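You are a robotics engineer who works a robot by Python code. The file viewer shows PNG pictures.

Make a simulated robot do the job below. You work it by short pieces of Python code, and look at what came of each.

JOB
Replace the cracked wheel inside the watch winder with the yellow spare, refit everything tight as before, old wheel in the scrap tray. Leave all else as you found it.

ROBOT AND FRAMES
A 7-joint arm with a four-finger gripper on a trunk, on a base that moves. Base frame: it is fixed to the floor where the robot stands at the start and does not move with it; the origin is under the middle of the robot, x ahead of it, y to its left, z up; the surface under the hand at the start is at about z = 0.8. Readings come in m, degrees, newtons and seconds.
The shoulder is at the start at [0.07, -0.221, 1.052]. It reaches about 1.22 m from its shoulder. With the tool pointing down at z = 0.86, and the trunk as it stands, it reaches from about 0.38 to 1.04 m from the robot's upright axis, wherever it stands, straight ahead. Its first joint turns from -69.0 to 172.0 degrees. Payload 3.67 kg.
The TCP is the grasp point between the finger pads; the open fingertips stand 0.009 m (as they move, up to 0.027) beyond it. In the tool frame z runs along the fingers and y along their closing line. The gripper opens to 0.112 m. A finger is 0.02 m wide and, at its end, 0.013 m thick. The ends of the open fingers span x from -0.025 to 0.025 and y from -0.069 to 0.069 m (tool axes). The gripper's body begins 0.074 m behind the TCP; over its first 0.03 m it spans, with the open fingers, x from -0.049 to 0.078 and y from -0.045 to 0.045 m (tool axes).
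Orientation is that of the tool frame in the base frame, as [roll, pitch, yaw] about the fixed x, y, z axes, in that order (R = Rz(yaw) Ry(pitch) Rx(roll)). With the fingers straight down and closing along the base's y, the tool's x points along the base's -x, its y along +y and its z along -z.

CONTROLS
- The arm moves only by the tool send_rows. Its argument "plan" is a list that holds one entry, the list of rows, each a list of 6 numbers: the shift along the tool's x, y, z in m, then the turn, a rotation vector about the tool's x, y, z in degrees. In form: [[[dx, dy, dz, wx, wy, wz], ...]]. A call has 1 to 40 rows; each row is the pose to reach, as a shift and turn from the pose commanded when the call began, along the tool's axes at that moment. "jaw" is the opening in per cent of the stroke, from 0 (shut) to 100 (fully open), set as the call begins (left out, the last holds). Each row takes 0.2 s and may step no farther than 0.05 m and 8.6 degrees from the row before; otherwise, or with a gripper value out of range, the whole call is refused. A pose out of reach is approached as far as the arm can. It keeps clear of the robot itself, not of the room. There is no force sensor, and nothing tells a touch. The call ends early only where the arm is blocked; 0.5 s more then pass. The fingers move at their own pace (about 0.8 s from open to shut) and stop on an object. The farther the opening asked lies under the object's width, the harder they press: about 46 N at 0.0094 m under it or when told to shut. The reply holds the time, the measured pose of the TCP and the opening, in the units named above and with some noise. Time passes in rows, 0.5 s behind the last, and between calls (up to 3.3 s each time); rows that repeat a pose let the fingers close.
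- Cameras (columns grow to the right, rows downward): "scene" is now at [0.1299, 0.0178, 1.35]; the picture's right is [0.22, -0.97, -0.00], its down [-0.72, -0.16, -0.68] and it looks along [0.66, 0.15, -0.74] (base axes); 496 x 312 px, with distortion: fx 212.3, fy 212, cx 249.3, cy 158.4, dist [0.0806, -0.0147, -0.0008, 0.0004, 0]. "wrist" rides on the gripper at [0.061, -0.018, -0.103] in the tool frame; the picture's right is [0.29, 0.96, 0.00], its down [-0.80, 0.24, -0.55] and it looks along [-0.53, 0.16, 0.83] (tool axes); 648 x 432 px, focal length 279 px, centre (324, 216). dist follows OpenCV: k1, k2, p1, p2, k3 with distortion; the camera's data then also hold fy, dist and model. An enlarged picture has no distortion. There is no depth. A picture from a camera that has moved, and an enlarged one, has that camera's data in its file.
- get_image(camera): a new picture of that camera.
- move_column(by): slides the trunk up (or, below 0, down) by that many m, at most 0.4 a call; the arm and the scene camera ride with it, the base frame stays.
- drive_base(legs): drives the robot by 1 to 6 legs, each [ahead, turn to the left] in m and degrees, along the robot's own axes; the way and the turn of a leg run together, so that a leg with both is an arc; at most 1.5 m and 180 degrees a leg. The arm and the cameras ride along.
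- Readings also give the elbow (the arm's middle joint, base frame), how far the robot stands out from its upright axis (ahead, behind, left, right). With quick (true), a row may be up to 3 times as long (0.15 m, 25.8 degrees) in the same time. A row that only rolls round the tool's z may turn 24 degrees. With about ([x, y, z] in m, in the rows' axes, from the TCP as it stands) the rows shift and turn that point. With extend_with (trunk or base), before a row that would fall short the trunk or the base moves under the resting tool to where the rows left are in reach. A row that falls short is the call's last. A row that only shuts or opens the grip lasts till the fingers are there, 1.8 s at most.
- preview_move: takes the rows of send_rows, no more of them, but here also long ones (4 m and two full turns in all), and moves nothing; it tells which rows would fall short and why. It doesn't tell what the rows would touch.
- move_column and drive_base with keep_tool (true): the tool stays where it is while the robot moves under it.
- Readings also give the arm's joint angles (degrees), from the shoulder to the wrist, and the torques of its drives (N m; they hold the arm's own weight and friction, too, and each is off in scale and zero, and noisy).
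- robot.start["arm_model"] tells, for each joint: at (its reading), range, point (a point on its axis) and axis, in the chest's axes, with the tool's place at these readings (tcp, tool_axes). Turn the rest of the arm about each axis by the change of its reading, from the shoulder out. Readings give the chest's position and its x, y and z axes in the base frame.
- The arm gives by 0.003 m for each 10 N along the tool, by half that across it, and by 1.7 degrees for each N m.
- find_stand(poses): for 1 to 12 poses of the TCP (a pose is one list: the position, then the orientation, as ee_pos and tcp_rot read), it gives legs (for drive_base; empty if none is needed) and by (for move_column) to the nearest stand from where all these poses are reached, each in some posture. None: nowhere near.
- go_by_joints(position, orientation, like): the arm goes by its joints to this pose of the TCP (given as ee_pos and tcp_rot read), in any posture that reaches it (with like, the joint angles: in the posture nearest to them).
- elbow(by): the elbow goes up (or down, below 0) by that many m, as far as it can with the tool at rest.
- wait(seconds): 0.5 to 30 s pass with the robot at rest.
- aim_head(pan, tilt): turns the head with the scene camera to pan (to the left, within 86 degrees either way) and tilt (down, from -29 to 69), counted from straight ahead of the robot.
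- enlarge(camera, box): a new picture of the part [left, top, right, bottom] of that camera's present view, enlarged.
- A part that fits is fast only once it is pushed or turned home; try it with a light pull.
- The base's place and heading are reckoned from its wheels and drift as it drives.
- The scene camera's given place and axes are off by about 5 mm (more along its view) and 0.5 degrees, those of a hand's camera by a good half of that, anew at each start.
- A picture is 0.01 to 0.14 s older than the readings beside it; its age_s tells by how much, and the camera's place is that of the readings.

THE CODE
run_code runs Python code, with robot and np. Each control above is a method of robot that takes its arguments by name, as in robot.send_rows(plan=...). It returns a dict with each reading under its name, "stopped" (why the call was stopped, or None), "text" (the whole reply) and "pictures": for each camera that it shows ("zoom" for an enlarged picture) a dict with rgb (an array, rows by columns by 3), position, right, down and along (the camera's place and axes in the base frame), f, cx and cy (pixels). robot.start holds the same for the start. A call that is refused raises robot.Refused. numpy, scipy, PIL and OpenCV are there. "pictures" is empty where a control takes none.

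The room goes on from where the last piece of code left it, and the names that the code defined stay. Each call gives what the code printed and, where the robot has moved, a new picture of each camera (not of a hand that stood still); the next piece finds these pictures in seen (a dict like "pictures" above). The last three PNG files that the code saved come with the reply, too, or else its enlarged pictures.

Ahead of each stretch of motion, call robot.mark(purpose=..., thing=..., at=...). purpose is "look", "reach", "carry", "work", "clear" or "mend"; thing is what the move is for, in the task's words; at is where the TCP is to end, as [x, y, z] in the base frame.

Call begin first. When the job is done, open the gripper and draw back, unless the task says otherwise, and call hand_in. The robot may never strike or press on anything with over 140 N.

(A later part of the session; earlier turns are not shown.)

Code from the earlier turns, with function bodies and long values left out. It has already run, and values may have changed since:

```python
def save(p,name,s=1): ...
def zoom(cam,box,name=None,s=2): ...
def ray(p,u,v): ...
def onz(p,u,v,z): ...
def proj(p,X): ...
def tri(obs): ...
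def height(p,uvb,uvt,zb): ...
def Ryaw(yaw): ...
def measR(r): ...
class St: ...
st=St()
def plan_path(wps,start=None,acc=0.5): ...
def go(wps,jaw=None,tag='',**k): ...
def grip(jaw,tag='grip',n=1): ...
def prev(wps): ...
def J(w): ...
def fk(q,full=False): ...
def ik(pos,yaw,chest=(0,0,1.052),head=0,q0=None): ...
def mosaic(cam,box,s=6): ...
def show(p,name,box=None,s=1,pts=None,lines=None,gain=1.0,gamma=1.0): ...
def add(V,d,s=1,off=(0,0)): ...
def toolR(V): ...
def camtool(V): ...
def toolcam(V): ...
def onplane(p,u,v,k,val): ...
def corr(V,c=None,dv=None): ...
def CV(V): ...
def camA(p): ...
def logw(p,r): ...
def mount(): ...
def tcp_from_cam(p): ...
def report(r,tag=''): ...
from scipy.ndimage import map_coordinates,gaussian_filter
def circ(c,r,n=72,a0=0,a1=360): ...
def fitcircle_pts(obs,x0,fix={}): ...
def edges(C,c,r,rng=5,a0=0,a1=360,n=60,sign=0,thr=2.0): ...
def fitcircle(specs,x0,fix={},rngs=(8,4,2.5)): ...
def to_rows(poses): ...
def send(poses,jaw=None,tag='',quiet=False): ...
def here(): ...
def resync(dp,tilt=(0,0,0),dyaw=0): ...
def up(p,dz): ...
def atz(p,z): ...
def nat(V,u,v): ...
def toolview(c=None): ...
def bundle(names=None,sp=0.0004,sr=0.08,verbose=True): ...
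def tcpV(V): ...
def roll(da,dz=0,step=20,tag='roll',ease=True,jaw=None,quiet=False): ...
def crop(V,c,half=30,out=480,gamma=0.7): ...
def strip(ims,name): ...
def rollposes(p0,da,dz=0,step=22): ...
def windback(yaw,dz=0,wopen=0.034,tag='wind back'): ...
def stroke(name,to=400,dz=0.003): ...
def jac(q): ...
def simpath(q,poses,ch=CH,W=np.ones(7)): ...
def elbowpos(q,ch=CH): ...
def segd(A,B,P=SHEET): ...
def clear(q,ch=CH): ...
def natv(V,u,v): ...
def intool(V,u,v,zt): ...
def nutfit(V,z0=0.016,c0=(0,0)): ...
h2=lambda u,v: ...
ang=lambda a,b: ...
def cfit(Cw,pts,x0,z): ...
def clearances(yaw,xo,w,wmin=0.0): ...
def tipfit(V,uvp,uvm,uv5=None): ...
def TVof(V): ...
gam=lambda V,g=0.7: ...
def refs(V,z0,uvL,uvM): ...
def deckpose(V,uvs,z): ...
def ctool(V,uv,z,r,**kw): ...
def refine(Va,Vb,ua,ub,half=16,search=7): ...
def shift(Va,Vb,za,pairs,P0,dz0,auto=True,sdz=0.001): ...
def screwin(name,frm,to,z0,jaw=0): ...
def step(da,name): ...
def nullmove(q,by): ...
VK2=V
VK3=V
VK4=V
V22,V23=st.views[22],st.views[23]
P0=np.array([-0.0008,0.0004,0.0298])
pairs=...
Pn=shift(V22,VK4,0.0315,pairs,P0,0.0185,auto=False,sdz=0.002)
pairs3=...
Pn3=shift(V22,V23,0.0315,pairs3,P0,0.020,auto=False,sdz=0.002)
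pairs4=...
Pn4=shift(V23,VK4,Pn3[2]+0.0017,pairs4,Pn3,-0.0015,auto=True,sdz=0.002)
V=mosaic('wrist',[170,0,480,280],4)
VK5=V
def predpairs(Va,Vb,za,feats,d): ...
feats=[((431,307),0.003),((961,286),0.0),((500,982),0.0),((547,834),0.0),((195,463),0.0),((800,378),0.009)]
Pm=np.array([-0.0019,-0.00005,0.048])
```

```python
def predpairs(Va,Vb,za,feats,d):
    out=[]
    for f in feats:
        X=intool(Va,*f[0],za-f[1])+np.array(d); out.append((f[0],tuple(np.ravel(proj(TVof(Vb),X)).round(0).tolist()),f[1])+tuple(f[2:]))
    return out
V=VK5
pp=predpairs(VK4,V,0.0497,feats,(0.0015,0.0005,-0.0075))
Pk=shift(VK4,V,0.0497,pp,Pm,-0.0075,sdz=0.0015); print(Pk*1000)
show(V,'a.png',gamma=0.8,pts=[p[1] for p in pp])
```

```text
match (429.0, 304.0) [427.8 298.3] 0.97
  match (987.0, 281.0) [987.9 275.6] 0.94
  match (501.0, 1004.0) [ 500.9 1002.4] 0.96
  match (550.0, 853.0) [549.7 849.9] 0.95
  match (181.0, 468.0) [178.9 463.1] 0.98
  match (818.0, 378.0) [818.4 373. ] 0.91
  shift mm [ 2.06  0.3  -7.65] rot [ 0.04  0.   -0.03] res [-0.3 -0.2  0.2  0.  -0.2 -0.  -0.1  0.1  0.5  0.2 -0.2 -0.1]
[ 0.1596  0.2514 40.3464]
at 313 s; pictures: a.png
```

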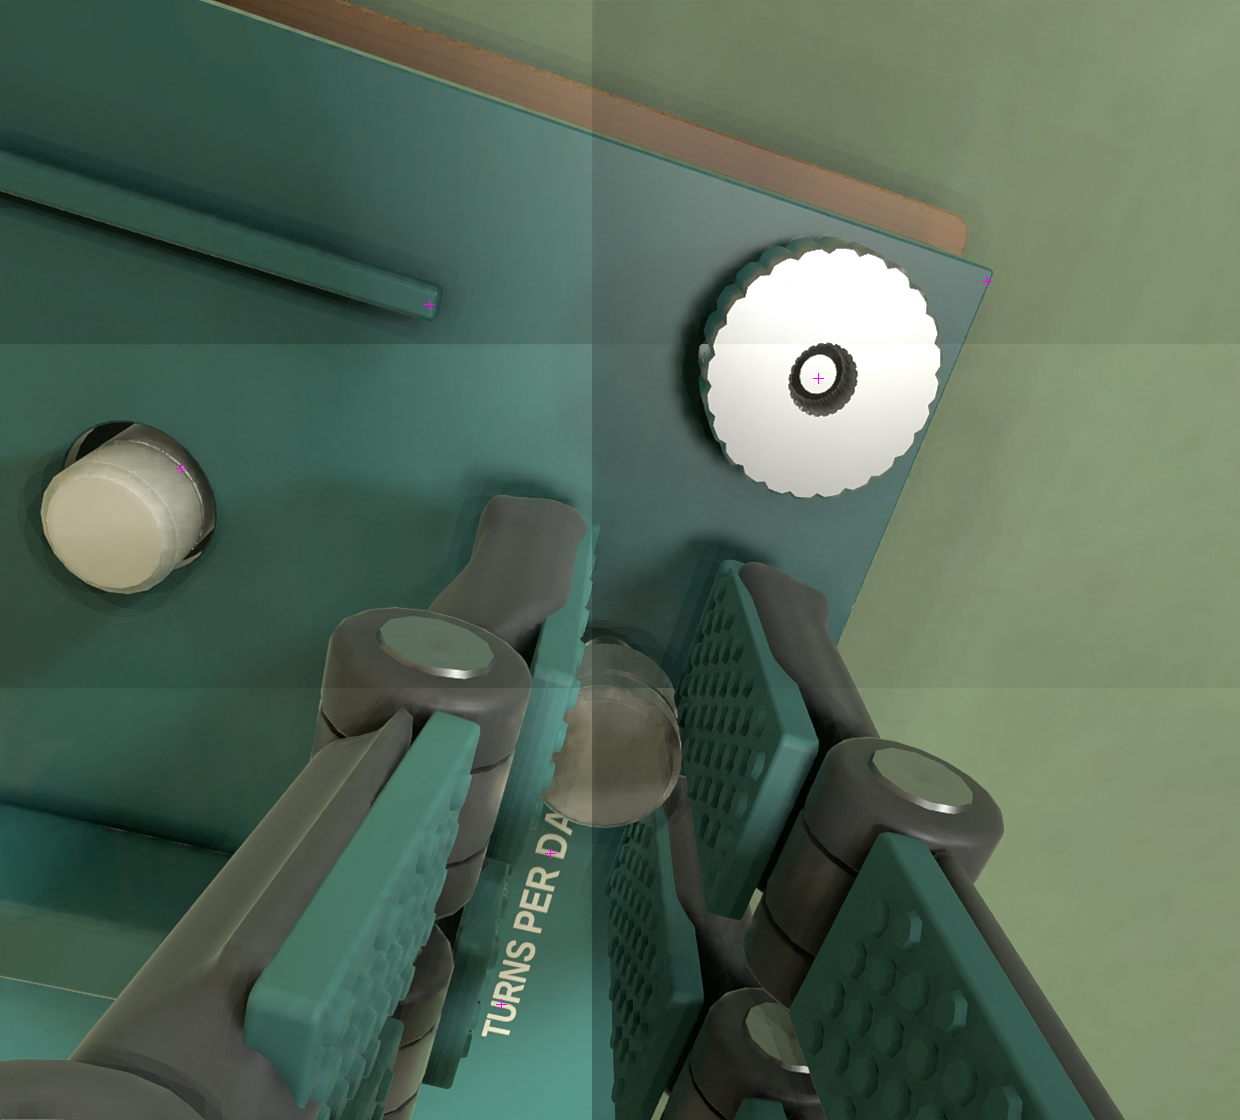

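```python
go([(0.6693,0.1745,0.8865,267,0.02,0.0),(0.6693,0.1745,0.8745,267,0.02)],tag='knob press')
V=mosaic('wrist',[170,0,480,280],4); VK6=V; print(V['id'])
pp=predpairs(VK4,V,0.0497,feats,(0.0015,0.0005,-0.0178))
Pk=shift(VK4,V,0.0497,pp,Pm,-0.0178,sdz=0.003); print(Pk*1000)
show(V,'b.png',gamma=0.8,pts=[p[1] for p in pp])
strip([crop(V22,(322,186),30),crop(VK5,(322,186),30),crop(V,(322,186),30)],'a.png')
```

```text
knob press t=313.9 cmd=[0.6693 0.1745 0.8745] yaw=267.0 err=[-0.1  0.4  3. ] [ 0.3 -0.  -0.1] camerr=[ 0.1 -1.   3.5] [ 0.17 -0.03 -0.12] w=0.0159 stop=None
   q=[131.9, 28.4, 46.7, 121.5, -65.0, -56.8, 6.0] tau=[40.79, -10.68, 11.23, -8.63, 0.19, -0.45, 0.01]
150
  match (415.0, 317.0) [420.2 320.8] 0.94
  match (1013.0, 293.0) [1020.   296.9] 0.68
  match (495.0, 1046.0) [ 498.3 1051.9] 0.93
  match (546.0, 891.0) [549.3 896.4] 0.87
  match (153.0, 490.0) [155.  495.1] 0.98
  match (832.0, 397.0) [839.  401.7] 0.74
  shift mm [  1.31   1.08 -18.26] rot [ 0.25 -0.36 -0.12] res [-1.7  0.2  3.3  2.5  0.4 -0.5  0.5 -1.1  0.4  0.3 -2.5 -1.8]
[-0.5874  1.0305 29.7375]
at 314 s; pictures: scene, wrist, b.png, a.png
```

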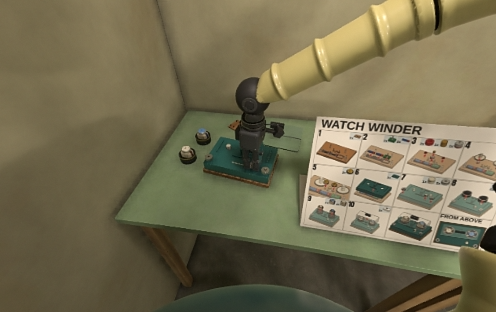

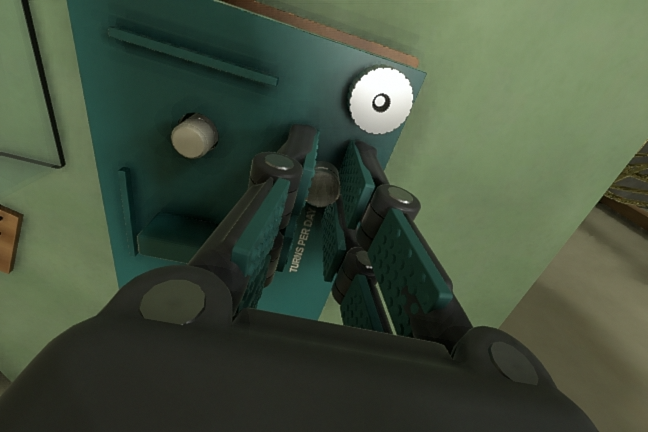

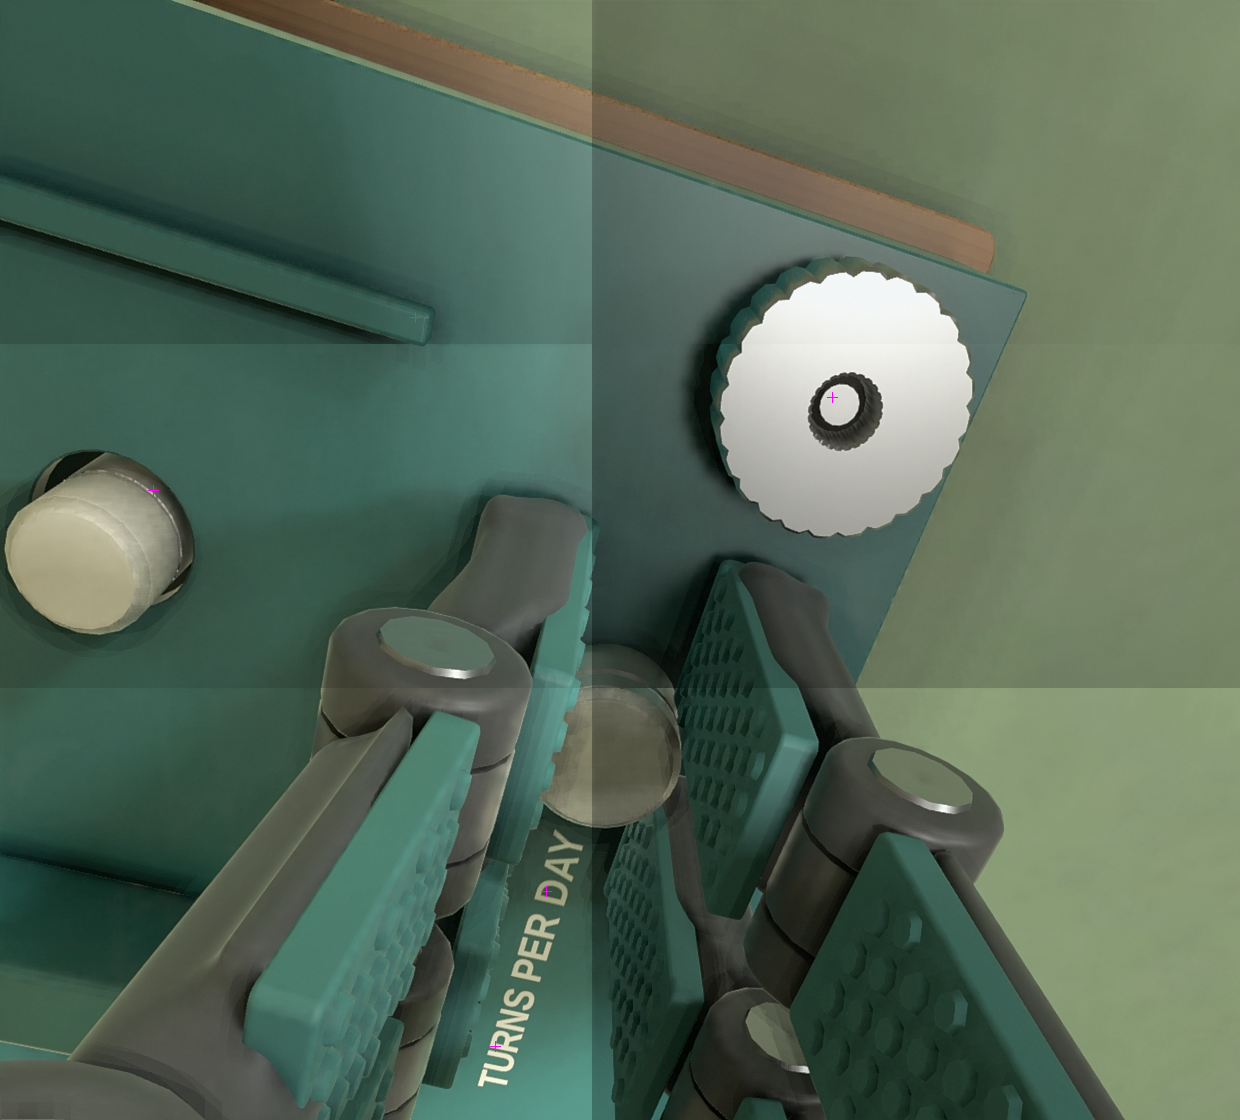

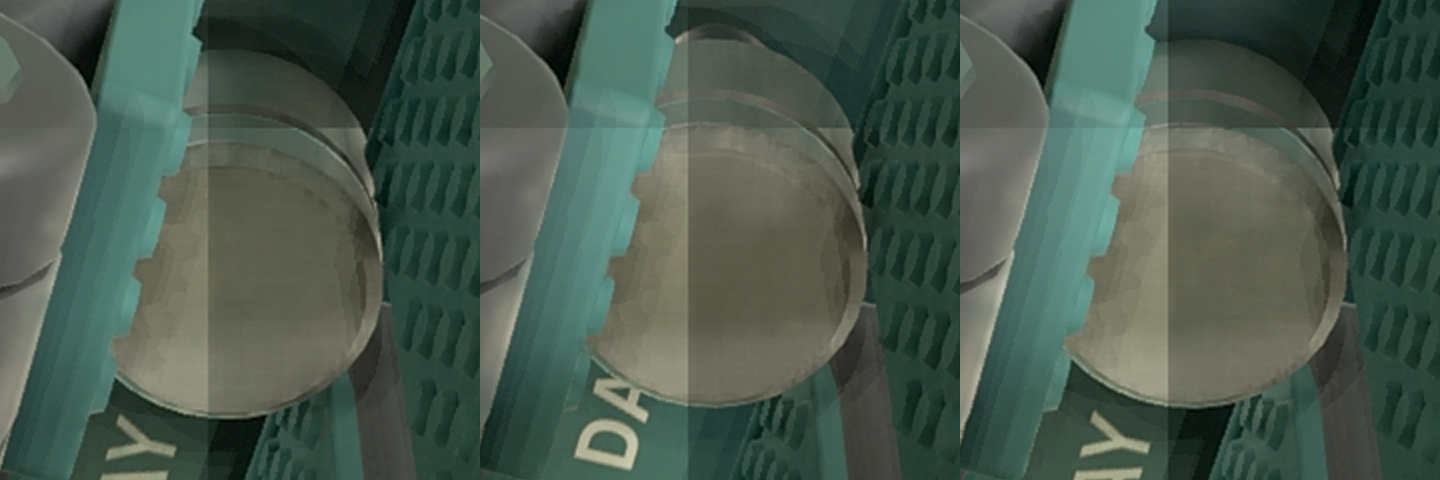

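```python
go([(0.6693,0.1745,0.8705,267,0.02)],tag='knob press2')
V=mosaic('wrist',[170,0,480,280],4); VK7=V
featsK=[((420,321),0.003),((1020,297),0.0),((498,1052),0.0),((549,896),0.0),((155,495),0.0),((839,402),0.009)]
Pq=np.array([-0.0006,0.0008,0.0297])
print(shift(VK6,V,0.0314,predpairs(VK6,V,0.0314,featsK,(0,0,0)),Pq,0,sdz=0.003)*1000)
go([(0.6693,0.1745,0.8805,267,0.02)],tag='knob light pull')
V=mosaic('wrist',[170,0,480,280],4); VK8=V
print(shift(VK6,V,0.0314,predpairs(VK6,V,0.0314,featsK,(0,0,0)),Pq,0,sdz=0.003)*1000)
strip([crop(VK6,(322,190),34),crop(VK7,(322,190),34),crop(V,(322,190),34)],'a.png')
```

```text
knob press2 t=314.5 cmd=[0.6693 0.1745 0.8705] yaw=267.0 err=[-0.3  0.6  6.7] [ 0.2 -0.  -0.1] camerr=[-0.  -0.8  7.2] [ 0.08 -0.05 -0.14] w=0.0159 stop=None
   q=[131.9, 28.2, 46.6, 121.4, -65.0, -56.7, 5.9] tau=[34.7, -12.41, 8.12, -7.33, -0.13, 0.02, 0.11]
  match (420.0, 321.0) [416.4 319.1] 0.98
  match (1020.0, 297.0) [1019.2  295.8] 0.97
  match (498.0, 1052.0) [ 495.9 1052.8] 0.99
  match (549.0, 896.0) [546.7 896.5] 0.97
  match (155.0, 495.0) [151.  493.1] 0.98
  match (839.0, 402.0) [836.5 400.9] 0.98
  shift mm [ 0.12 -0.37 -0.41] rot [-0.07  0.01  0.04] res [ 0.1 -0.  -0.3 -0.2 -0.4 -0.1 -0.2 -0.2 -0.   0.5  0.5 -0.1]
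[-0.4815  0.4325 29.2884]
knob light pull t=315.5 cmd=[0.6693 0.1745 0.8805] yaw=267.0 err=[1.6 0.3 0. ] [ 0.   0.2 -0.2] camerr=[ 0.3 -0.8 -0.8] [ 0.14  0.23 -0.17] w=0.0159 stop=None
   q=[132.0, 28.7, 47.1, 121.3, -64.5, -57.4, 5.6] tau=[47.57, -9.0, 14.58, -11.72, 0.0, -0.12, -0.04]
  match (420.0, 321.0) [424.  323.5] 0.98
  match (1020.0, 297.0) [1013.9  299.2] 0.98
  match (498.0, 1052.0) [ 500.3 1045.9] 0.99
  match (549.0, 896.0) [550.8 891. ] 1.0
  match (155.0, 495.0) [162.  494.4] 0.98
  match (839.0, 402.0) [836.1 402.9] 0.99
  shift mm [-0.44  0.23  2.02] rot [ 0.02 -0.01 -0.04] res [-0.2 -0.2  0.2  0.  -0.2 -0.1 -0.3 -0.   0.4  0.4 -0.  -0.1]
[-1.0437  1.0291 31.7163]
at 316 s; pictures: scene, wrist, a.png
```

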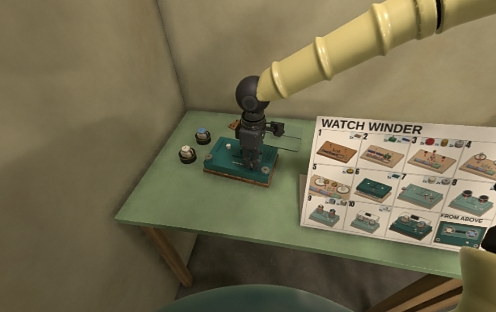

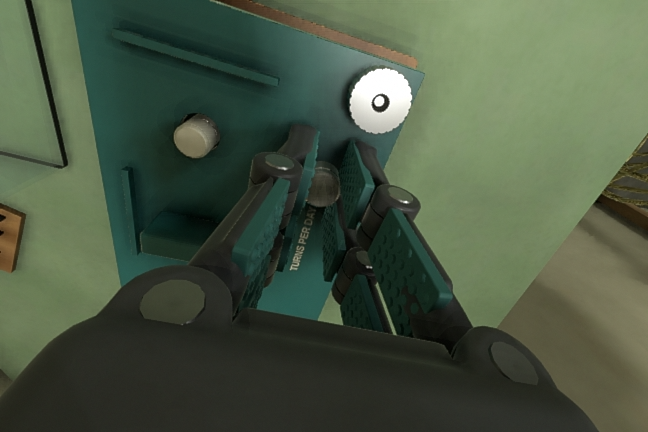

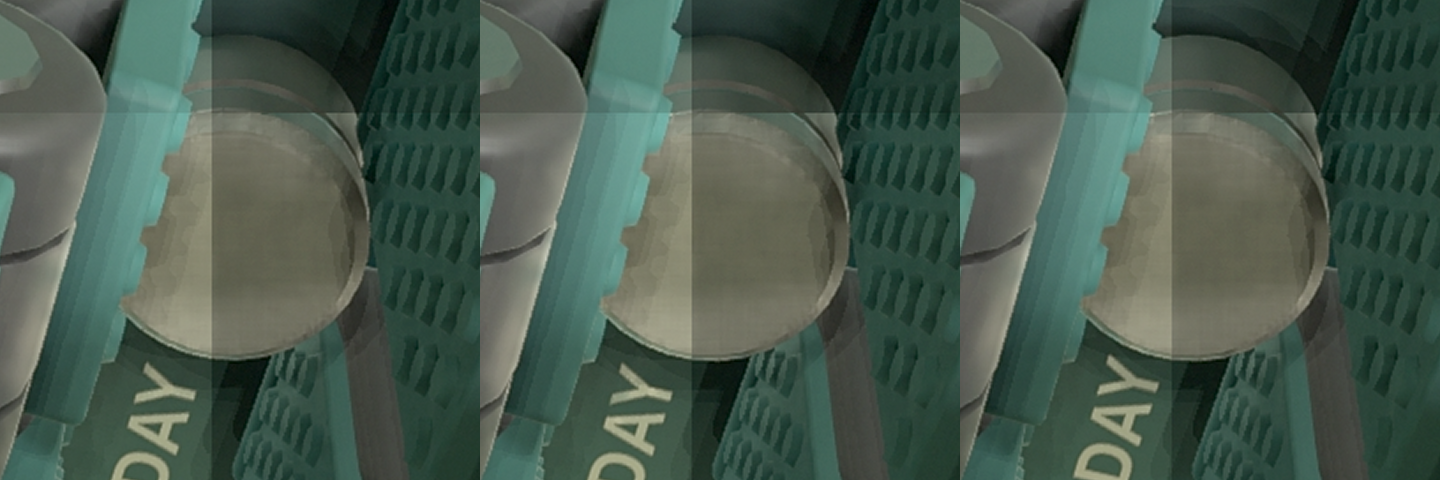

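```python
go([(0.6693,0.1745,0.8825,267,0.02)],tag='knob light pull2')
V=mosaic('wrist',[170,0,480,280],4); VK9=V
print(shift(VK6,V,0.0314,predpairs(VK6,V,0.0314,featsK,(0,0,0.003)),Pq,0.003,sdz=0.003)*1000)
strip([crop(V22,(322,190),34),crop(VK8,(322,190),34),crop(V,(322,190),34)],'a.png')
```

```text
knob light pull2 t=316.2 cmd=[0.6693 0.1745 0.8825] yaw=267.0 err=[ 1.2  0.3 -1.1] [-0.1  0.2 -0.2] camerr=[ 0.7 -0.9  0.4] [-0.03  0.21 -0.09] w=0.0159 stop=None
   q=[132.1, 28.7, 47.1, 121.3, -64.3, -57.7, 5.5] tau=[48.65, -10.54, 15.37, -12.26, 0.02, 0.12, -0.05]
  match (424.0, 317.0) [429.2 322.9] 0.98
  match (1012.0, 293.0) [1008.2  299.2] 0.97
  match (500.0, 1039.0) [ 503.  1036.9] 0.99
  match (550.0, 884.0) [553.1 883. ] 0.99
  match (164.0, 488.0) [171.  490.7] 0.97
  match (834.0, 396.0) [833.9 400.8] 0.96
  shift mm [-0.66  0.49  4.54] rot [ 0.01 -0.03 -0.04] res [-0.1 -0.2  0.4 -0.1 -0.4 -0.2 -0.4 -0.1  0.5  0.7 -0.1 -0.1]
[-1.2593  1.2862 34.2357]
at 316 s; pictures: scene, wrist, a.png
```

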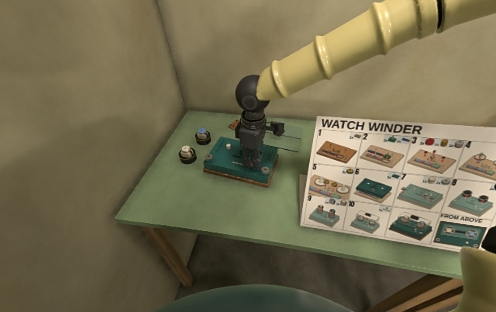

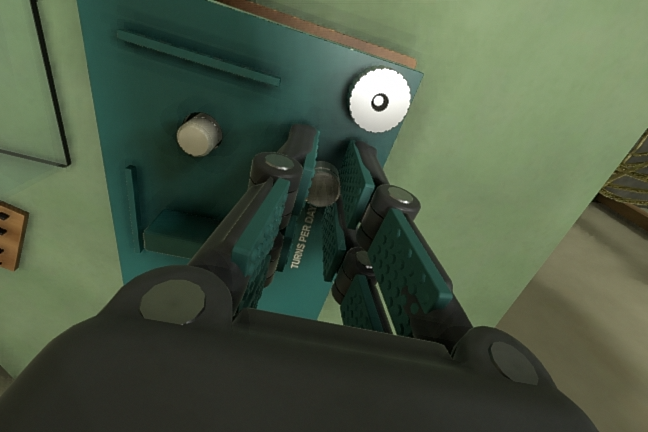

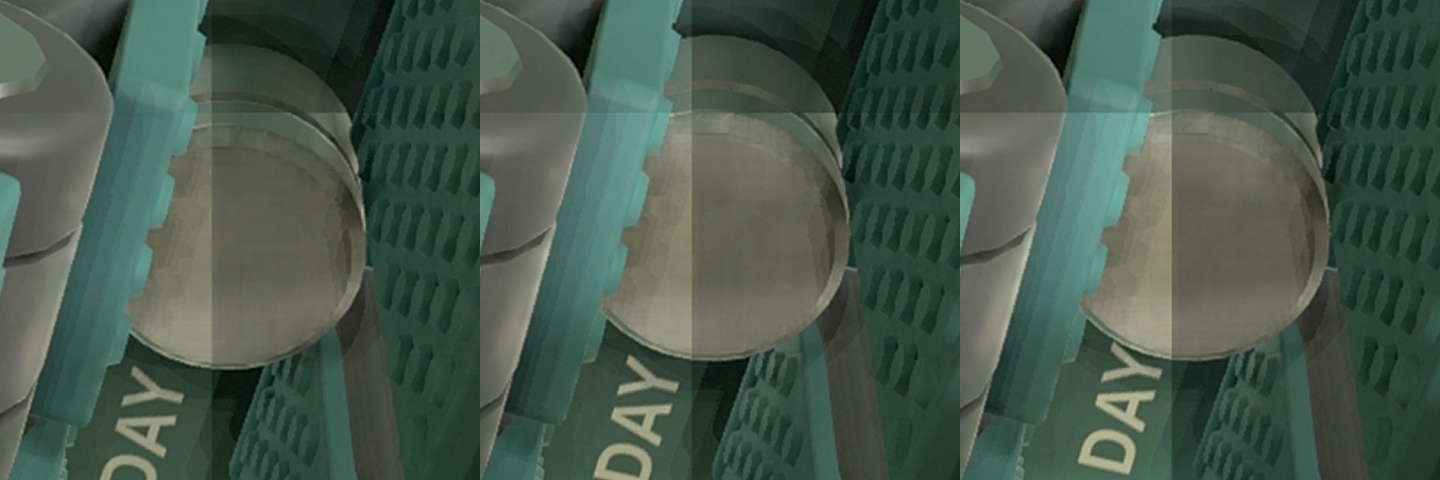

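```python
for e in st.log[:34]: print(e[0],e[1].round(4),e[2],((np.array(e[3]['ee_pos'])-e[1])*1000).round(1),e[3]['gripper_width'],e[3]['joint torques'])
Vs=mosaic('scene',[300,110,496,255],6); show(Vs,'a.png'); print(Vs['id'])
for v in st.views[:32]: print(v['id'],v['cam'],v['cmd'].round(4),v['w'],v['rgb'].shape)
```

```text
above hood [0.7335 0.2247 1.    ] 267.1 [ 0.  -1.  -0.2] 0.0405 [44.36, 5.03, 5.03, -20.12, 0.09, 0.2, -0.07]
hood down [0.7355 0.2268 0.9415] 267.0 [ 0.9 -1.9 -1.7] 0.0405 [47.0, 5.19, 5.47, -18.02, -0.02, 0.34, 0.04]
hood grip [0.7355 0.2268 0.9415] 267.0 [-1.8 -1.5  0.4] 0.0142 [47.21, 6.98, 3.33, -20.55, -0.65, 0.58, -0.07]
hood lift [0.7355 0.2268 0.9535] 267.0 [-0.6 -0.9  0.3] 0.0142 [46.57, 4.55, 5.46, -19.12, -0.03, 0.31, 0.03]
hood set [0.875  0.135  0.8965] 267.0 [-0.1 -1.6  0.2] 0.0142 [56.18, -6.97, 7.05, -19.2, -0.02, 0.22, 0.0]
hood release [0.8746 0.1336 0.8965] 267.0 [-0.  -0.5  0. ] 0.0726 [54.99, -6.19, 6.87, -18.32, -0.02, 0.23, 0.03]
over cupB [0.7313 0.1686 0.915 ] 267.0 [-1.6 -1.4 -0.9] 0.0726 [45.76, 1.31, 5.51, -16.8, -0.07, 0.21, -0.05]
cupB down [0.7318 0.1688 0.88  ] 267.0 [0.9 0.7 0.9] 0.0726 [47.18, 1.66, 5.14, -15.81, -0.03, 0.13, -0.07]
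cupB grip [0.7318 0.1688 0.88  ] 267.0 [ 0.7 -0.2  0.3] 0.0575 [45.61, 1.74, 4.89, -16.74, -0.14, 0.3, -0.03]
cupB pull [0.7318 0.1688 0.894 ] 267.0 [-0.7  1.4  0.3] 0.0575 [48.12, 1.08, 4.95, -19.2, -0.17, 0.31, -0.02]
cupB set [0.8    0.415  0.8315] 267.0 [0.4 0.8 1.7] 0.0575 [61.7, 14.09, 5.46, -19.64, -0.05, 0.36, -0.01]
cupB release [0.8    0.415  0.8315] 267.0 [0.7 0.7 1.5] 0.073 [61.42, 13.77, 5.45, -19.24, -0.02, 0.18, 0.04]
cupW down [0.7368 0.2838 0.88  ] 267.0 [-0.4  0.1  0.8] 0.073 [51.04, 9.85, 4.85, -17.64, 0.07, 0.15, 0.04]
cupW grip [0.7368 0.2838 0.88  ] 267.0 [-0.1  0.1  0.8] 0.0571 [50.5, 9.79, 4.76, -17.29, -0.02, 0.17, -0.04]
cupW set [0.69   0.425  0.8315] 267.0 [1.1 2.4 1.2] 0.0571 [53.71, 19.06, 5.59, -19.1, -0.04, 0.13, -0.06]
cupW release [0.69   0.425  0.8315] 267.0 [-0.2  1.8  1.3] 0.0708 [53.61, 19.06, 5.45, -18.17, -0.02, 0.16, -0.01]
rise [0.6883 0.4063 0.9237] 267.0 [1.2 2.3 1.7] 0.0708 [51.1, 18.51, 5.42, -20.0, 0.03, 0.17, 0.01]
over knob [0.6675 0.1762 0.897 ] 267.0 [1.8 1.1 0.4] 0.0309 [41.34, 2.39, 5.07, -15.65, -0.03, 0.31, 0.06]
knob down [0.6678 0.1748 0.8765] 267.0 [0.8 1.6 1.5] 0.0309 [43.15, 2.82, 4.98, -14.94, -0.13, 0.31, 0.08]
knob grip [0.6678 0.1748 0.8765] 267.0 [0.9 1.8 1.5] 0.0153 [41.61, 3.93, 4.77, -14.78, -0.04, -0.02, -0.05]
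knob pull [0.6678 0.1748 0.8965] 267.0 [1.1 0.4 1.7] 0.0153 [40.31, 2.48, 5.75, -16.1, -0.04, 0.31, 0.04]
knob set [0.595  0.43   0.8292] 267.0 [1.1 1.5 0. ] 0.0153 [47.31, 21.17, 5.85, -16.49, -0.1, 0.32, 0.02]
knob release [0.595  0.43   0.8292] 267.0 [ 1.4  1.  -0.4] 0.0381 [47.54, 21.87, 5.93, -17.05, -0.04, 0.2, -0.04]
over nutL [0.6625 0.325  0.897 ] 85.0 [0.4 1.6 0. ] 0.0381 [44.95, 19.45, 2.78, -17.69, -0.05, 0.28, -0.05]
nutL down [0.6629 0.3259 0.8772] 66.0 [ 1.  -0.1  0.7] 0.0381 [45.27, 18.54, 2.8, -17.34, -0.03, 0.27, -0.11]
nutL grip [0.6629 0.3259 0.8772] 66.0 [ 0.2  0.6 -0.6] 0.0235 [45.56, 19.28, 1.75, -17.14, -0.24, 0.02, 0.17]
break loose [0.6629 0.3259 0.8772] 106.0 [ 0.3  0.5 -0.5] 0.0233 [48.17, 12.16, 4.5, -16.54, -0.2, 0.17, 0.05]
unscrew 1 [0.6629 0.3259 0.8782] 400.0 [0.1 1.1 0. ] 0.0233 [57.33, -0.92, 17.74, -10.25, -0.16, -0.27, -0.05]
light pull [0.6629 0.3259 0.8812] 400.0 [ 0.1  1.1 -3. ] 0.0233 [62.37, -0.73, 21.47, -8.64, 0.36, -0.26, 0.09]
wind back [0.6629 0.3259 0.8782] 75.0 [ 0.2 -0.7 -0.6] 0.034 [46.74, 17.29, 3.98, -17.68, -0.09, 0.35, 0.04]
nutL grip [0.6629 0.3259 0.8782] 75.0 [ 0.6 -0.3 -0.7] 0.0226 [45.73, 16.1, 3.95, -15.99, 0.06, 0.13, -0.03]
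nutL stroke [0.6629 0.3259 0.8812] 400.0 [ 0.8  0.  -2.6] 0.0226 [63.95, -1.01, 21.3, -10.62, -0.09, -0.01, 0.1]
wind back [0.6629 0.3259 0.8791] 75.0 [ 1.   1.7 -0.1] 0.0337 [46.05, 15.97, 4.36, -17.23, -0.05, 0.32, 0.01]
nutL grip [0.6629 0.3259 0.8791] 75.0 [ 1.3  1.5 -0.5] 0.0218 [47.38, 15.44, 4.55, -17.79, 0.04, 0.32, 0.07]
154
0 wrist [  0.8216   0.0167   1.1314 201.5   ] 0.112 (1260, 1320, 3)
1 scene [  0.8216   0.0167   1.1314 201.5   ] 0.112 (540, 630, 3)
2 wrist [  0.8216   0.0167   1.1314 201.5   ] 0.112 (750, 1140, 3)
3 wrist [  0.7335   0.2247   1.     267.1   ] 0.0405 (1050, 1295, 3)
4 scene [  0.7335   0.2247   1.     267.1   ] 0.0405 (660, 510, 3)
5 scene [  0.7335   0.2247   1.     267.1   ] 0.0405 (520, 240, 3)
6 wrist [  0.7355   0.2268   0.9415 267.    ] 0.0142 (900, 1230, 3)
7 scene [  0.7355   0.2268   0.9535 267.    ] 0.0142 (462, 498, 3)
8 wrist [  0.7355   0.2268   0.9535 267.    ] 0.0142 (780, 930, 3)
9 scene [  0.875    0.135    0.8965 267.    ] 0.0142 (460, 550, 3)
10 wrist [  0.875    0.135    0.8965 267.    ] 0.0142 (1175, 1190, 3)
11 wrist [  0.7313   0.1686   0.915  267.    ] 0.0726 (832, 1184, 3)
12 wrist [  0.7318   0.1688   0.88   267.    ] 0.0575 (832, 1184, 3)
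13 scene [  0.7318   0.1688   0.894  267.    ] 0.0575 (402, 498, 3)
14 wrist [  0.7318   0.1688   0.894  267.    ] 0.0575 (832, 1184, 3)
15 wrist [  0.8      0.415    0.8315 267.    ] 0.0575 (784, 1282, 3)
16 scene [  0.8      0.415    0.8315 267.    ] 0.0575 (435, 575, 3)
17 wrist [  0.7368   0.2838   0.88   267.    ] 0.073 (896, 1312, 3)
18 wrist [  0.7368   0.2838   0.88   267.    ] 0.0571 (896, 1312, 3)
19 wrist [  0.69     0.425    0.8315 267.    ] 0.0571 (784, 1282, 3)
20 scene [  0.69     0.425    0.8315 267.    ] 0.0571 (435, 625, 3)
21 wrist [  0.6675   0.1762   0.897  267.    ] 0.0309 (896, 1312, 3)
22 wrist [  0.6678   0.1748   0.8765 267.    ] 0.0153 (1120, 1240, 3)
23 wrist [  0.6678   0.1748   0.8965 267.    ] 0.0153 (1120, 1240, 3)
24 scene [  0.6678   0.1748   0.8965 267.    ] 0.0153 (402, 498, 3)
25 wrist [  0.595    0.43     0.8292 267.    ] 0.0153 (1120, 1240, 3)
26 scene [  0.595    0.43     0.8292 267.    ] 0.0153 (360, 675, 3)
27 wrist [  0.595    0.43     0.8292 267.    ] 0.0381 (480, 648, 3)
28 wrist [ 0.6625  0.325   0.897  85.    ] 0.0381 (720, 1380, 3)
29 wrist [ 0.6629  0.3259  0.8772 66.    ] 0.0235 (840, 1260, 3)
30 scene [  0.6629   0.3259   0.8772 106.    ] 0.0233 (402, 618, 3)
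31 wrist [  0.6629   0.3259   0.8772 106.    ] 0.0233 (840, 1260, 3)
at 316 s; pictures: a.png
```

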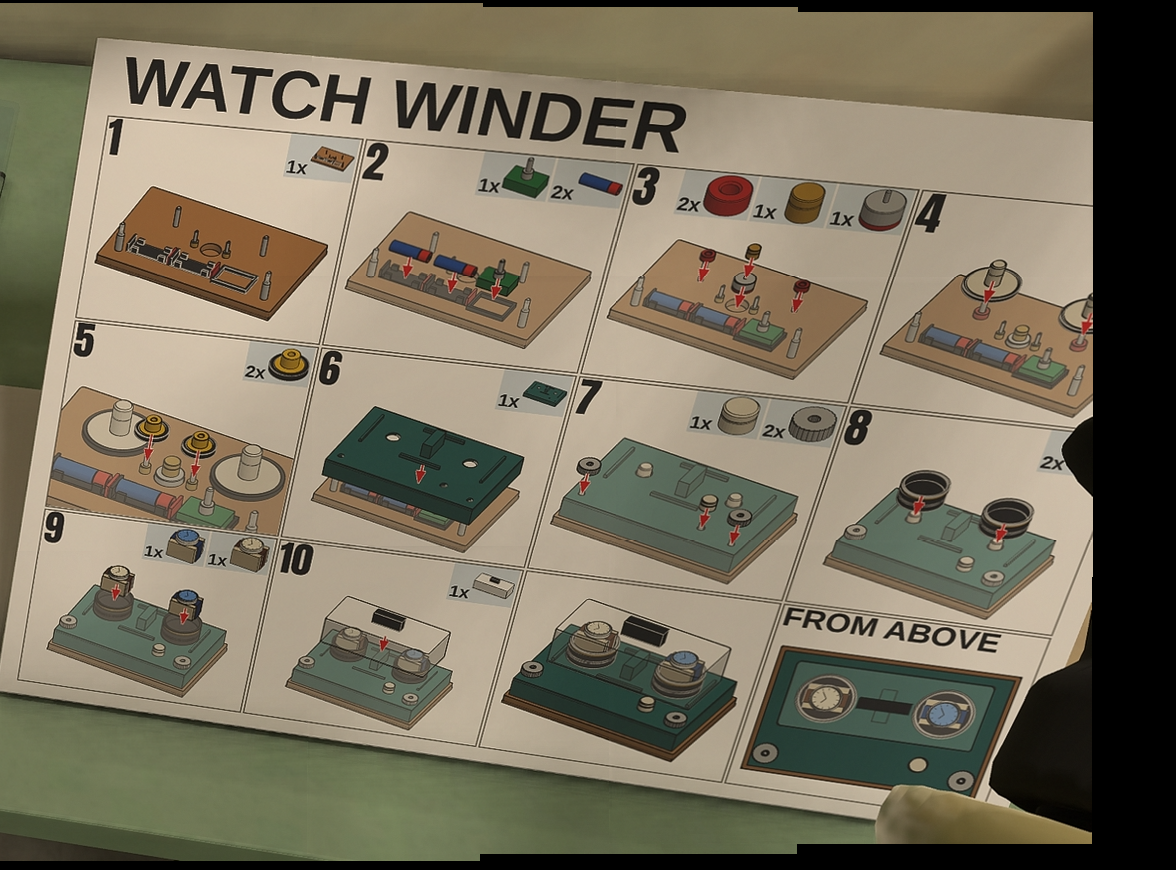

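```python
f22=[((412,320),0.003),((1012,298),0.0),((492,1052),0.0),((505,1005),0.0),((522,950),0.0),((543,896),0.0),((560,850),0.0),((148,495),0.0),((60,470),0.0),((975,245),-0.036)]
for Vb in (VK6,VK7,VK8,VK9):
    print(Vb['id'])
    d={150:(0,0.0008,0),151:(0,0.0004,-0.0004),152:(-0.0003,0.0008,0.002),153:(-0.0005,0.001,0.0045)}[Vb['id']]
    import io,contextlib
    b=io.StringIO()
    with contextlib.redirect_stdout(b): P=shift(V22,Vb,0.0315,predpairs(V22,Vb,0.0315,f22,d),P0,d[2],sdz=0.003)
    print(b.getvalue().splitlines()[-1],P*1000)
r=robot.get_image(camera='wrist'); print([k for k in r])
strip([crop(V22,(322,186),26,700),crop(VK7,(322,186),26,700)],'a.png')
V21=st.views[21]; 
show(st.views[145],'b.png',box=(440,380,570,480),s=8)
strip([crop(V23,(322,165),16,700,0.6),crop(VK4,(322,165),16,700,0.6)],'c.png')
```

```text
150
  shift mm [0.24 0.94 0.07] rot [ 0.22  0.09 -0.27] res [ 0.3  2.3 -3.1  3.1  1.2  0.9  1.1  1.1  0.8  1.3  0.6  1.4  0.5  1.6 -2.8 -1.3  2.9 -5.6 -0.3 -4.5] [-0.5569  1.3384 29.8714]
151
  shift mm [0.04 0.55 0.  ] rot [ 0.29  0.16 -0.15] res [ 0.4  5.  -0.2 -2.  -0.2  0.2 -0.1  0.5 -0.4  1.  -0.5  1.4 -0.7  1.6 -2.5  0.7  4.5 -5.7 -0.9 -2.4] [-0.7568  0.9458 29.8017]
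152
  shift mm [-0.16  1.21  2.28] rot [ 0.09 -0.03 -0.37] res [ 0.7  1.7 -3.5  3.5  1.7  0.5  1.5  0.7  1.3  0.8  1.   0.9  0.8  1.  -2.4 -2.5  0.2 -3.8  0.5 -2.9] [-0.9639  1.6148 32.075 ]
153
  shift mm [-0.35  1.44  4.76] rot [ 0.07 -0.03 -0.38] res [ 0.6  1.4 -3.3  3.1  1.5  0.4  1.2  0.7  1.   0.7  0.8  0.8  1.   0.8 -1.6 -1.3 -0.3 -4.   0.6 -2.6] [-1.1501  1.8433 34.5604]
['stopped', 'text', 'taken', 'pictures']
at 316 s; pictures: a.png, b.png, c.png
```

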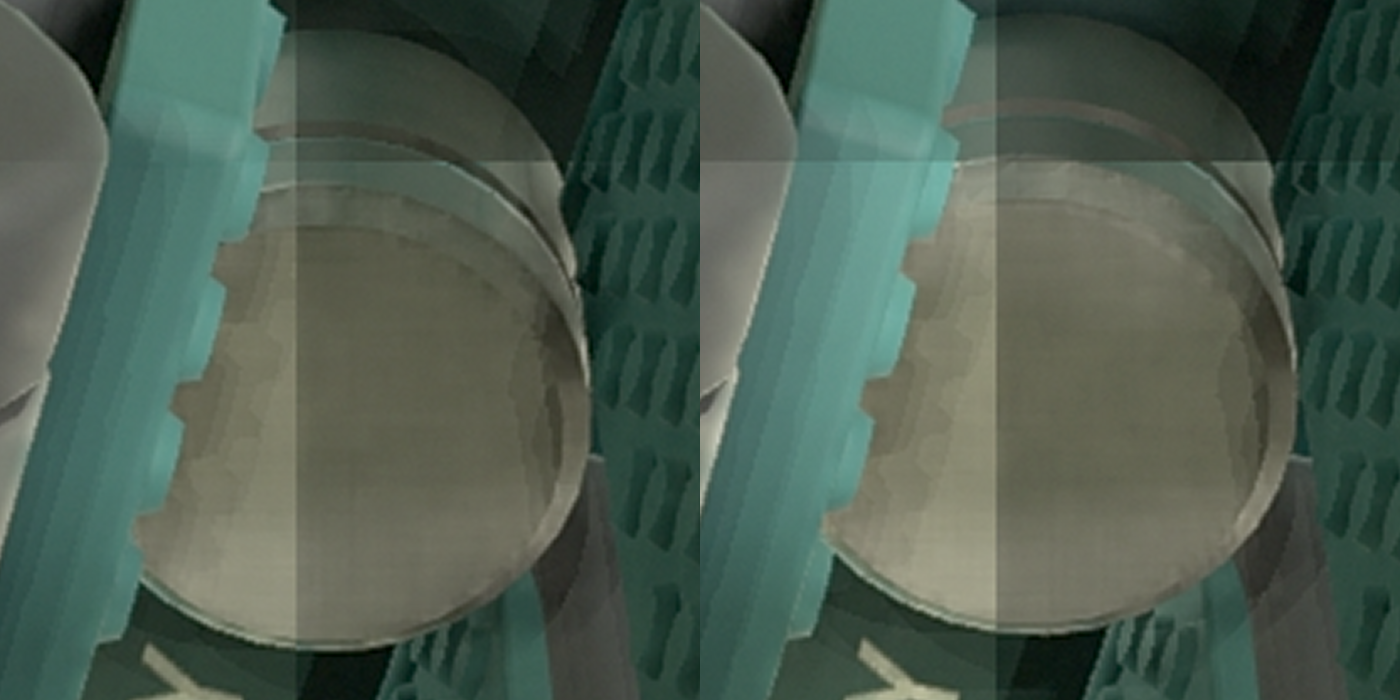

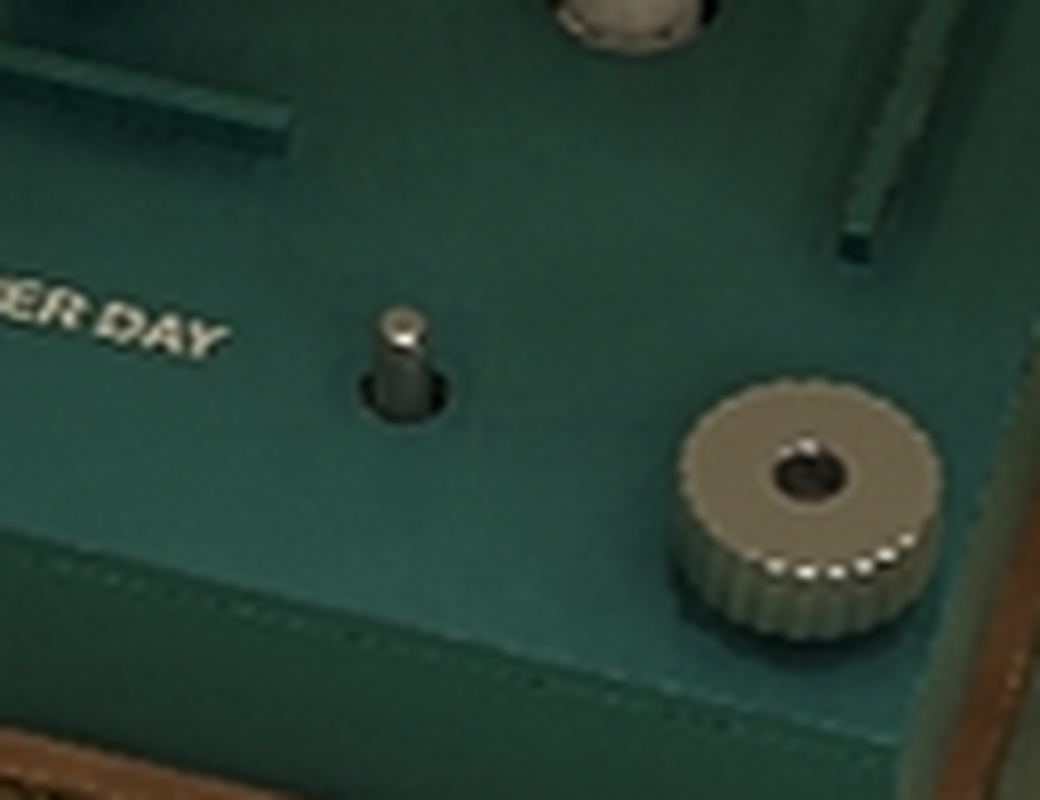

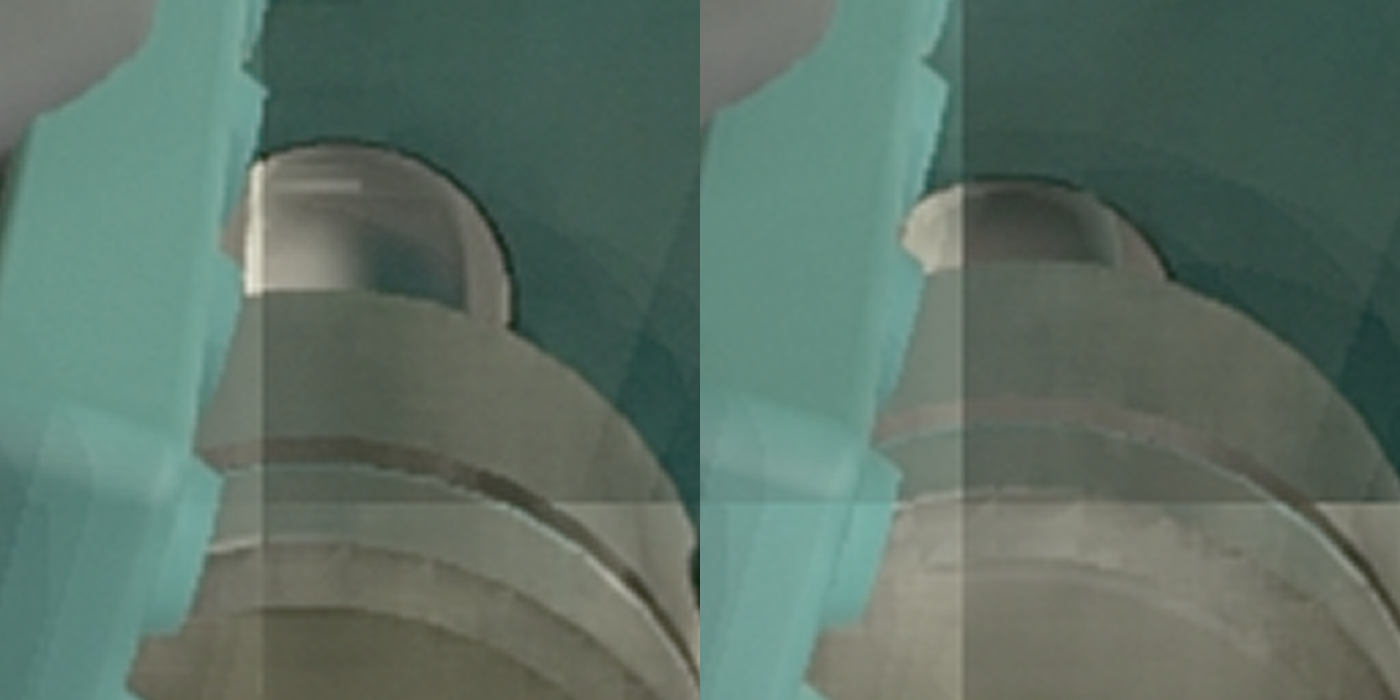

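```python
import matplotlib
VZ=mosaic('wrist',[268,150,376,222],6)
def prof(V,u0,v0,v1,w=1.5):
    s=V['f']/278.6; out=[]
    vs=np.arange(v0,v1,0.05)
    img=np.asarray(V['rgb']).astype(float)
    pr=0
    for du in np.linspace(-w,w,9):
        uu=V['cx']+(u0+du-324)*s; vv=V['cy']+(vs-216)*s
        pr=pr+np.stack([map_coordinates(img[...,c],[vv-0.5,np.full_like(vv,uu-0.5)],order=1) for c in range(3)],1)/9
    g=np.linalg.norm(np.gradient(gaussian_filter(pr,(3,0)),0.05,axis=0),axis=1)
    from scipy.signal import find_peaks
    pk,_=find_peaks(g,height=5,prominence=3)
    return [(round(float(vs[i]),2),int(g[i])) for i in pk]
for Vx in (V22,V23,st.views[25],VK2,VK3,VK4,VK5,VK6,VK7,VK8,VK9,VZ): print(Vx['id'],prof(Vx,321.5,157,214))
strip([crop(V23,(322,186),26,700),crop(VZ,(322,186),26,700)],'a.png')
```

```text
22 [(158.0, 17), (160.8, 5), (162.25, 28), (169.0, 21), (170.2, 36), (170.6, 9), (172.0, 44), (173.35, 15), (173.75, 28), (174.25, 14), (174.8, 11), (176.75, 31), (177.25, 18), (179.55, 9), (183.95, 6), (185.2, 5), (193.35, 8), (194.5, 7), (196.25, 9), (198.25, 10), (200.0, 6), (204.7, 6), (206.35, 8), (207.45, 64), (207.85, 43), (208.35, 220), (212.5, 7)]
23 [(157.25, 66), (157.8, 70), (159.5, 17), (160.5, 20), (162.25, 79), (163.8, 6), (169.0, 40), (170.2, 54), (170.7, 12), (172.0, 47), (172.85, 5), (173.35, 18), (173.85, 34), (174.7, 13), (175.8, 6), (176.75, 77), (177.3, 14), (179.55, 8), (183.95, 7), (193.5, 7), (194.5, 6), (196.3, 10), (197.25, 11), (198.25, 12), (201.5, 5), (204.75, 5), (206.3, 8), (207.5, 76), (207.95, 38), (208.3, 68)]
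25 [(157.25, 11), (158.7, 10), (162.15, 63), (163.35, 14), (169.0, 49), (170.15, 72), (170.65, 21), (172.0, 95), (173.75, 67), (174.35, 15), (175.7, 5), (176.75, 51), (177.25, 13), (179.55, 9), (183.9, 6), (193.4, 5), (202.2, 8), (204.2, 9), (207.45, 88), (207.85, 21), (208.3, 199), (212.15, 14)]
146 [(159.8, 7), (161.25, 12), (162.35, 9), (164.55, 9), (165.25, 41), (165.75, 6), (166.0, 5), (168.25, 9), (171.15, 8), (172.05, 117), (173.2, 20), (173.6, 36), (174.3, 9), (176.85, 63), (177.95, 21), (179.6, 28), (180.25, 17), (180.85, 31), (187.5, 7), (189.8, 5), (191.45, 7), (193.0, 8), (199.0, 8), (199.75, 9), (202.75, 9), (206.1, 7), (210.0, 11), (210.6, 52), (211.25, 229), (211.9, 8)]
147 [(160.3, 8), (161.05, 18), (167.0, 39), (168.55, 34), (171.25, 35), (172.05, 85), (173.6, 27), (174.25, 34), (174.75, 19), (175.35, 25), (176.6, 7), (177.35, 12), (177.8, 6), (179.6, 10), (185.05, 5), (185.85, 5), (186.45, 6), (191.45, 8), (192.45, 7), (193.6, 5), (195.45, 6), (197.05, 9), (199.75, 5), (204.25, 6), (205.25, 28), (205.95, 19), (206.35, 31), (206.85, 249), (210.95, 21), (212.75, 13)]
148 [(157.45, 19), (158.05, 6), (159.4, 12), (160.95, 49), (163.75, 7), (167.2, 19), (168.5, 16), (171.25, 43), (172.05, 72), (173.8, 12), (174.5, 52), (175.05, 11), (175.6, 25), (176.85, 6), (177.9, 6), (180.55, 8), (197.3, 9), (198.45, 14), (200.3, 8), (204.25, 5), (205.25, 14), (206.1, 39), (206.5, 18), (206.95, 92), (210.9, 8), (212.95, 5)]
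149 [(157.2, 19), (158.95, 33), (159.4, 8), (160.95, 102), (162.05, 5), (163.75, 5), (167.2, 26), (168.5, 22), (171.25, 49), (172.2, 32), (173.75, 9), (174.5, 33), (175.05, 15), (175.6, 25), (176.85, 8), (177.35, 5), (177.9, 7), (180.75, 7), (186.5, 5), (196.35, 7), (198.3, 12), (200.2, 8), (205.25, 12), (206.1, 43), (206.95, 114), (210.95, 12), (212.8, 5)]
150 [(157.25, 5), (159.85, 12), (161.0, 32), (163.05, 14), (167.25, 26), (168.45, 21), (171.3, 41), (172.05, 86), (172.75, 22), (173.75, 6), (174.5, 36), (175.1, 16), (175.6, 22), (176.8, 9), (177.35, 5), (177.85, 8), (180.6, 9), (181.45, 6), (185.95, 7), (191.5, 6), (196.65, 8), (197.45, 7), (198.25, 13), (200.3, 8), (204.25, 5), (205.25, 11), (206.15, 52), (207.0, 186), (210.95, 18), (212.95, 10)]
151 [(157.35, 5), (159.9, 11), (161.05, 21), (163.1, 13), (167.35, 20), (168.65, 24), (169.1, 8), (171.5, 40), (172.0, 87), (172.75, 24), (174.75, 54), (175.25, 23), (175.7, 14), (177.85, 8), (179.6, 5), (180.7, 9), (181.4, 6), (182.5, 5), (186.05, 5), (190.75, 5), (191.55, 5), (196.5, 8), (198.35, 11), (200.25, 10), (204.2, 7), (205.25, 8), (206.2, 59), (206.6, 68), (207.1, 256), (211.25, 15), (213.0, 12)]
152 [(157.2, 9), (159.55, 16), (161.0, 96), (162.45, 8), (167.35, 21), (168.65, 27), (169.15, 8), (172.0, 78), (172.75, 25), (173.4, 6), (174.75, 61), (175.25, 21), (175.75, 14), (177.3, 5), (177.9, 7), (180.65, 9), (182.7, 6), (185.95, 5), (191.5, 5), (196.45, 9), (198.25, 11), (200.35, 10), (204.2, 5), (205.25, 9), (206.2, 62), (206.65, 40), (207.1, 217), (211.2, 18), (212.95, 12)]
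153 [(157.65, 16), (161.0, 124), (167.35, 21), (168.7, 29), (171.5, 43), (172.05, 34), (172.75, 27), (173.4, 6), (173.85, 7), (174.75, 57), (175.25, 20), (175.8, 13), (176.6, 5), (178.45, 6), (180.5, 9), (181.5, 6), (185.1, 5), (185.9, 5), (191.4, 5), (196.5, 6), (198.3, 12), (200.25, 10), (202.8, 7), (204.25, 5), (205.25, 10), (206.2, 57), (206.65, 32), (207.1, 181), (211.2, 16), (213.0, 10)]
155 [(157.15, 11), (158.45, 72), (161.05, 194), (167.35, 44), (168.45, 35), (169.1, 14), (171.55, 66), (172.7, 19), (173.4, 7), (174.25, 13), (174.8, 41), (175.25, 6), (175.85, 21), (176.7, 10), (177.55, 7), (178.25, 6), (180.0, 8), (181.1, 11), (185.95, 5), (186.4, 6), (190.95, 5), (191.95, 6), (197.05, 15), (198.15, 17), (199.6, 11), (200.9, 5), (202.5, 6), (203.45, 6), (204.3, 6), (205.4, 18), (206.2, 48), (206.65, 59), (207.1, 295), (209.7, 22), (211.0, 15), (213.35, 6)]
at 316 s; pictures: a.png
```

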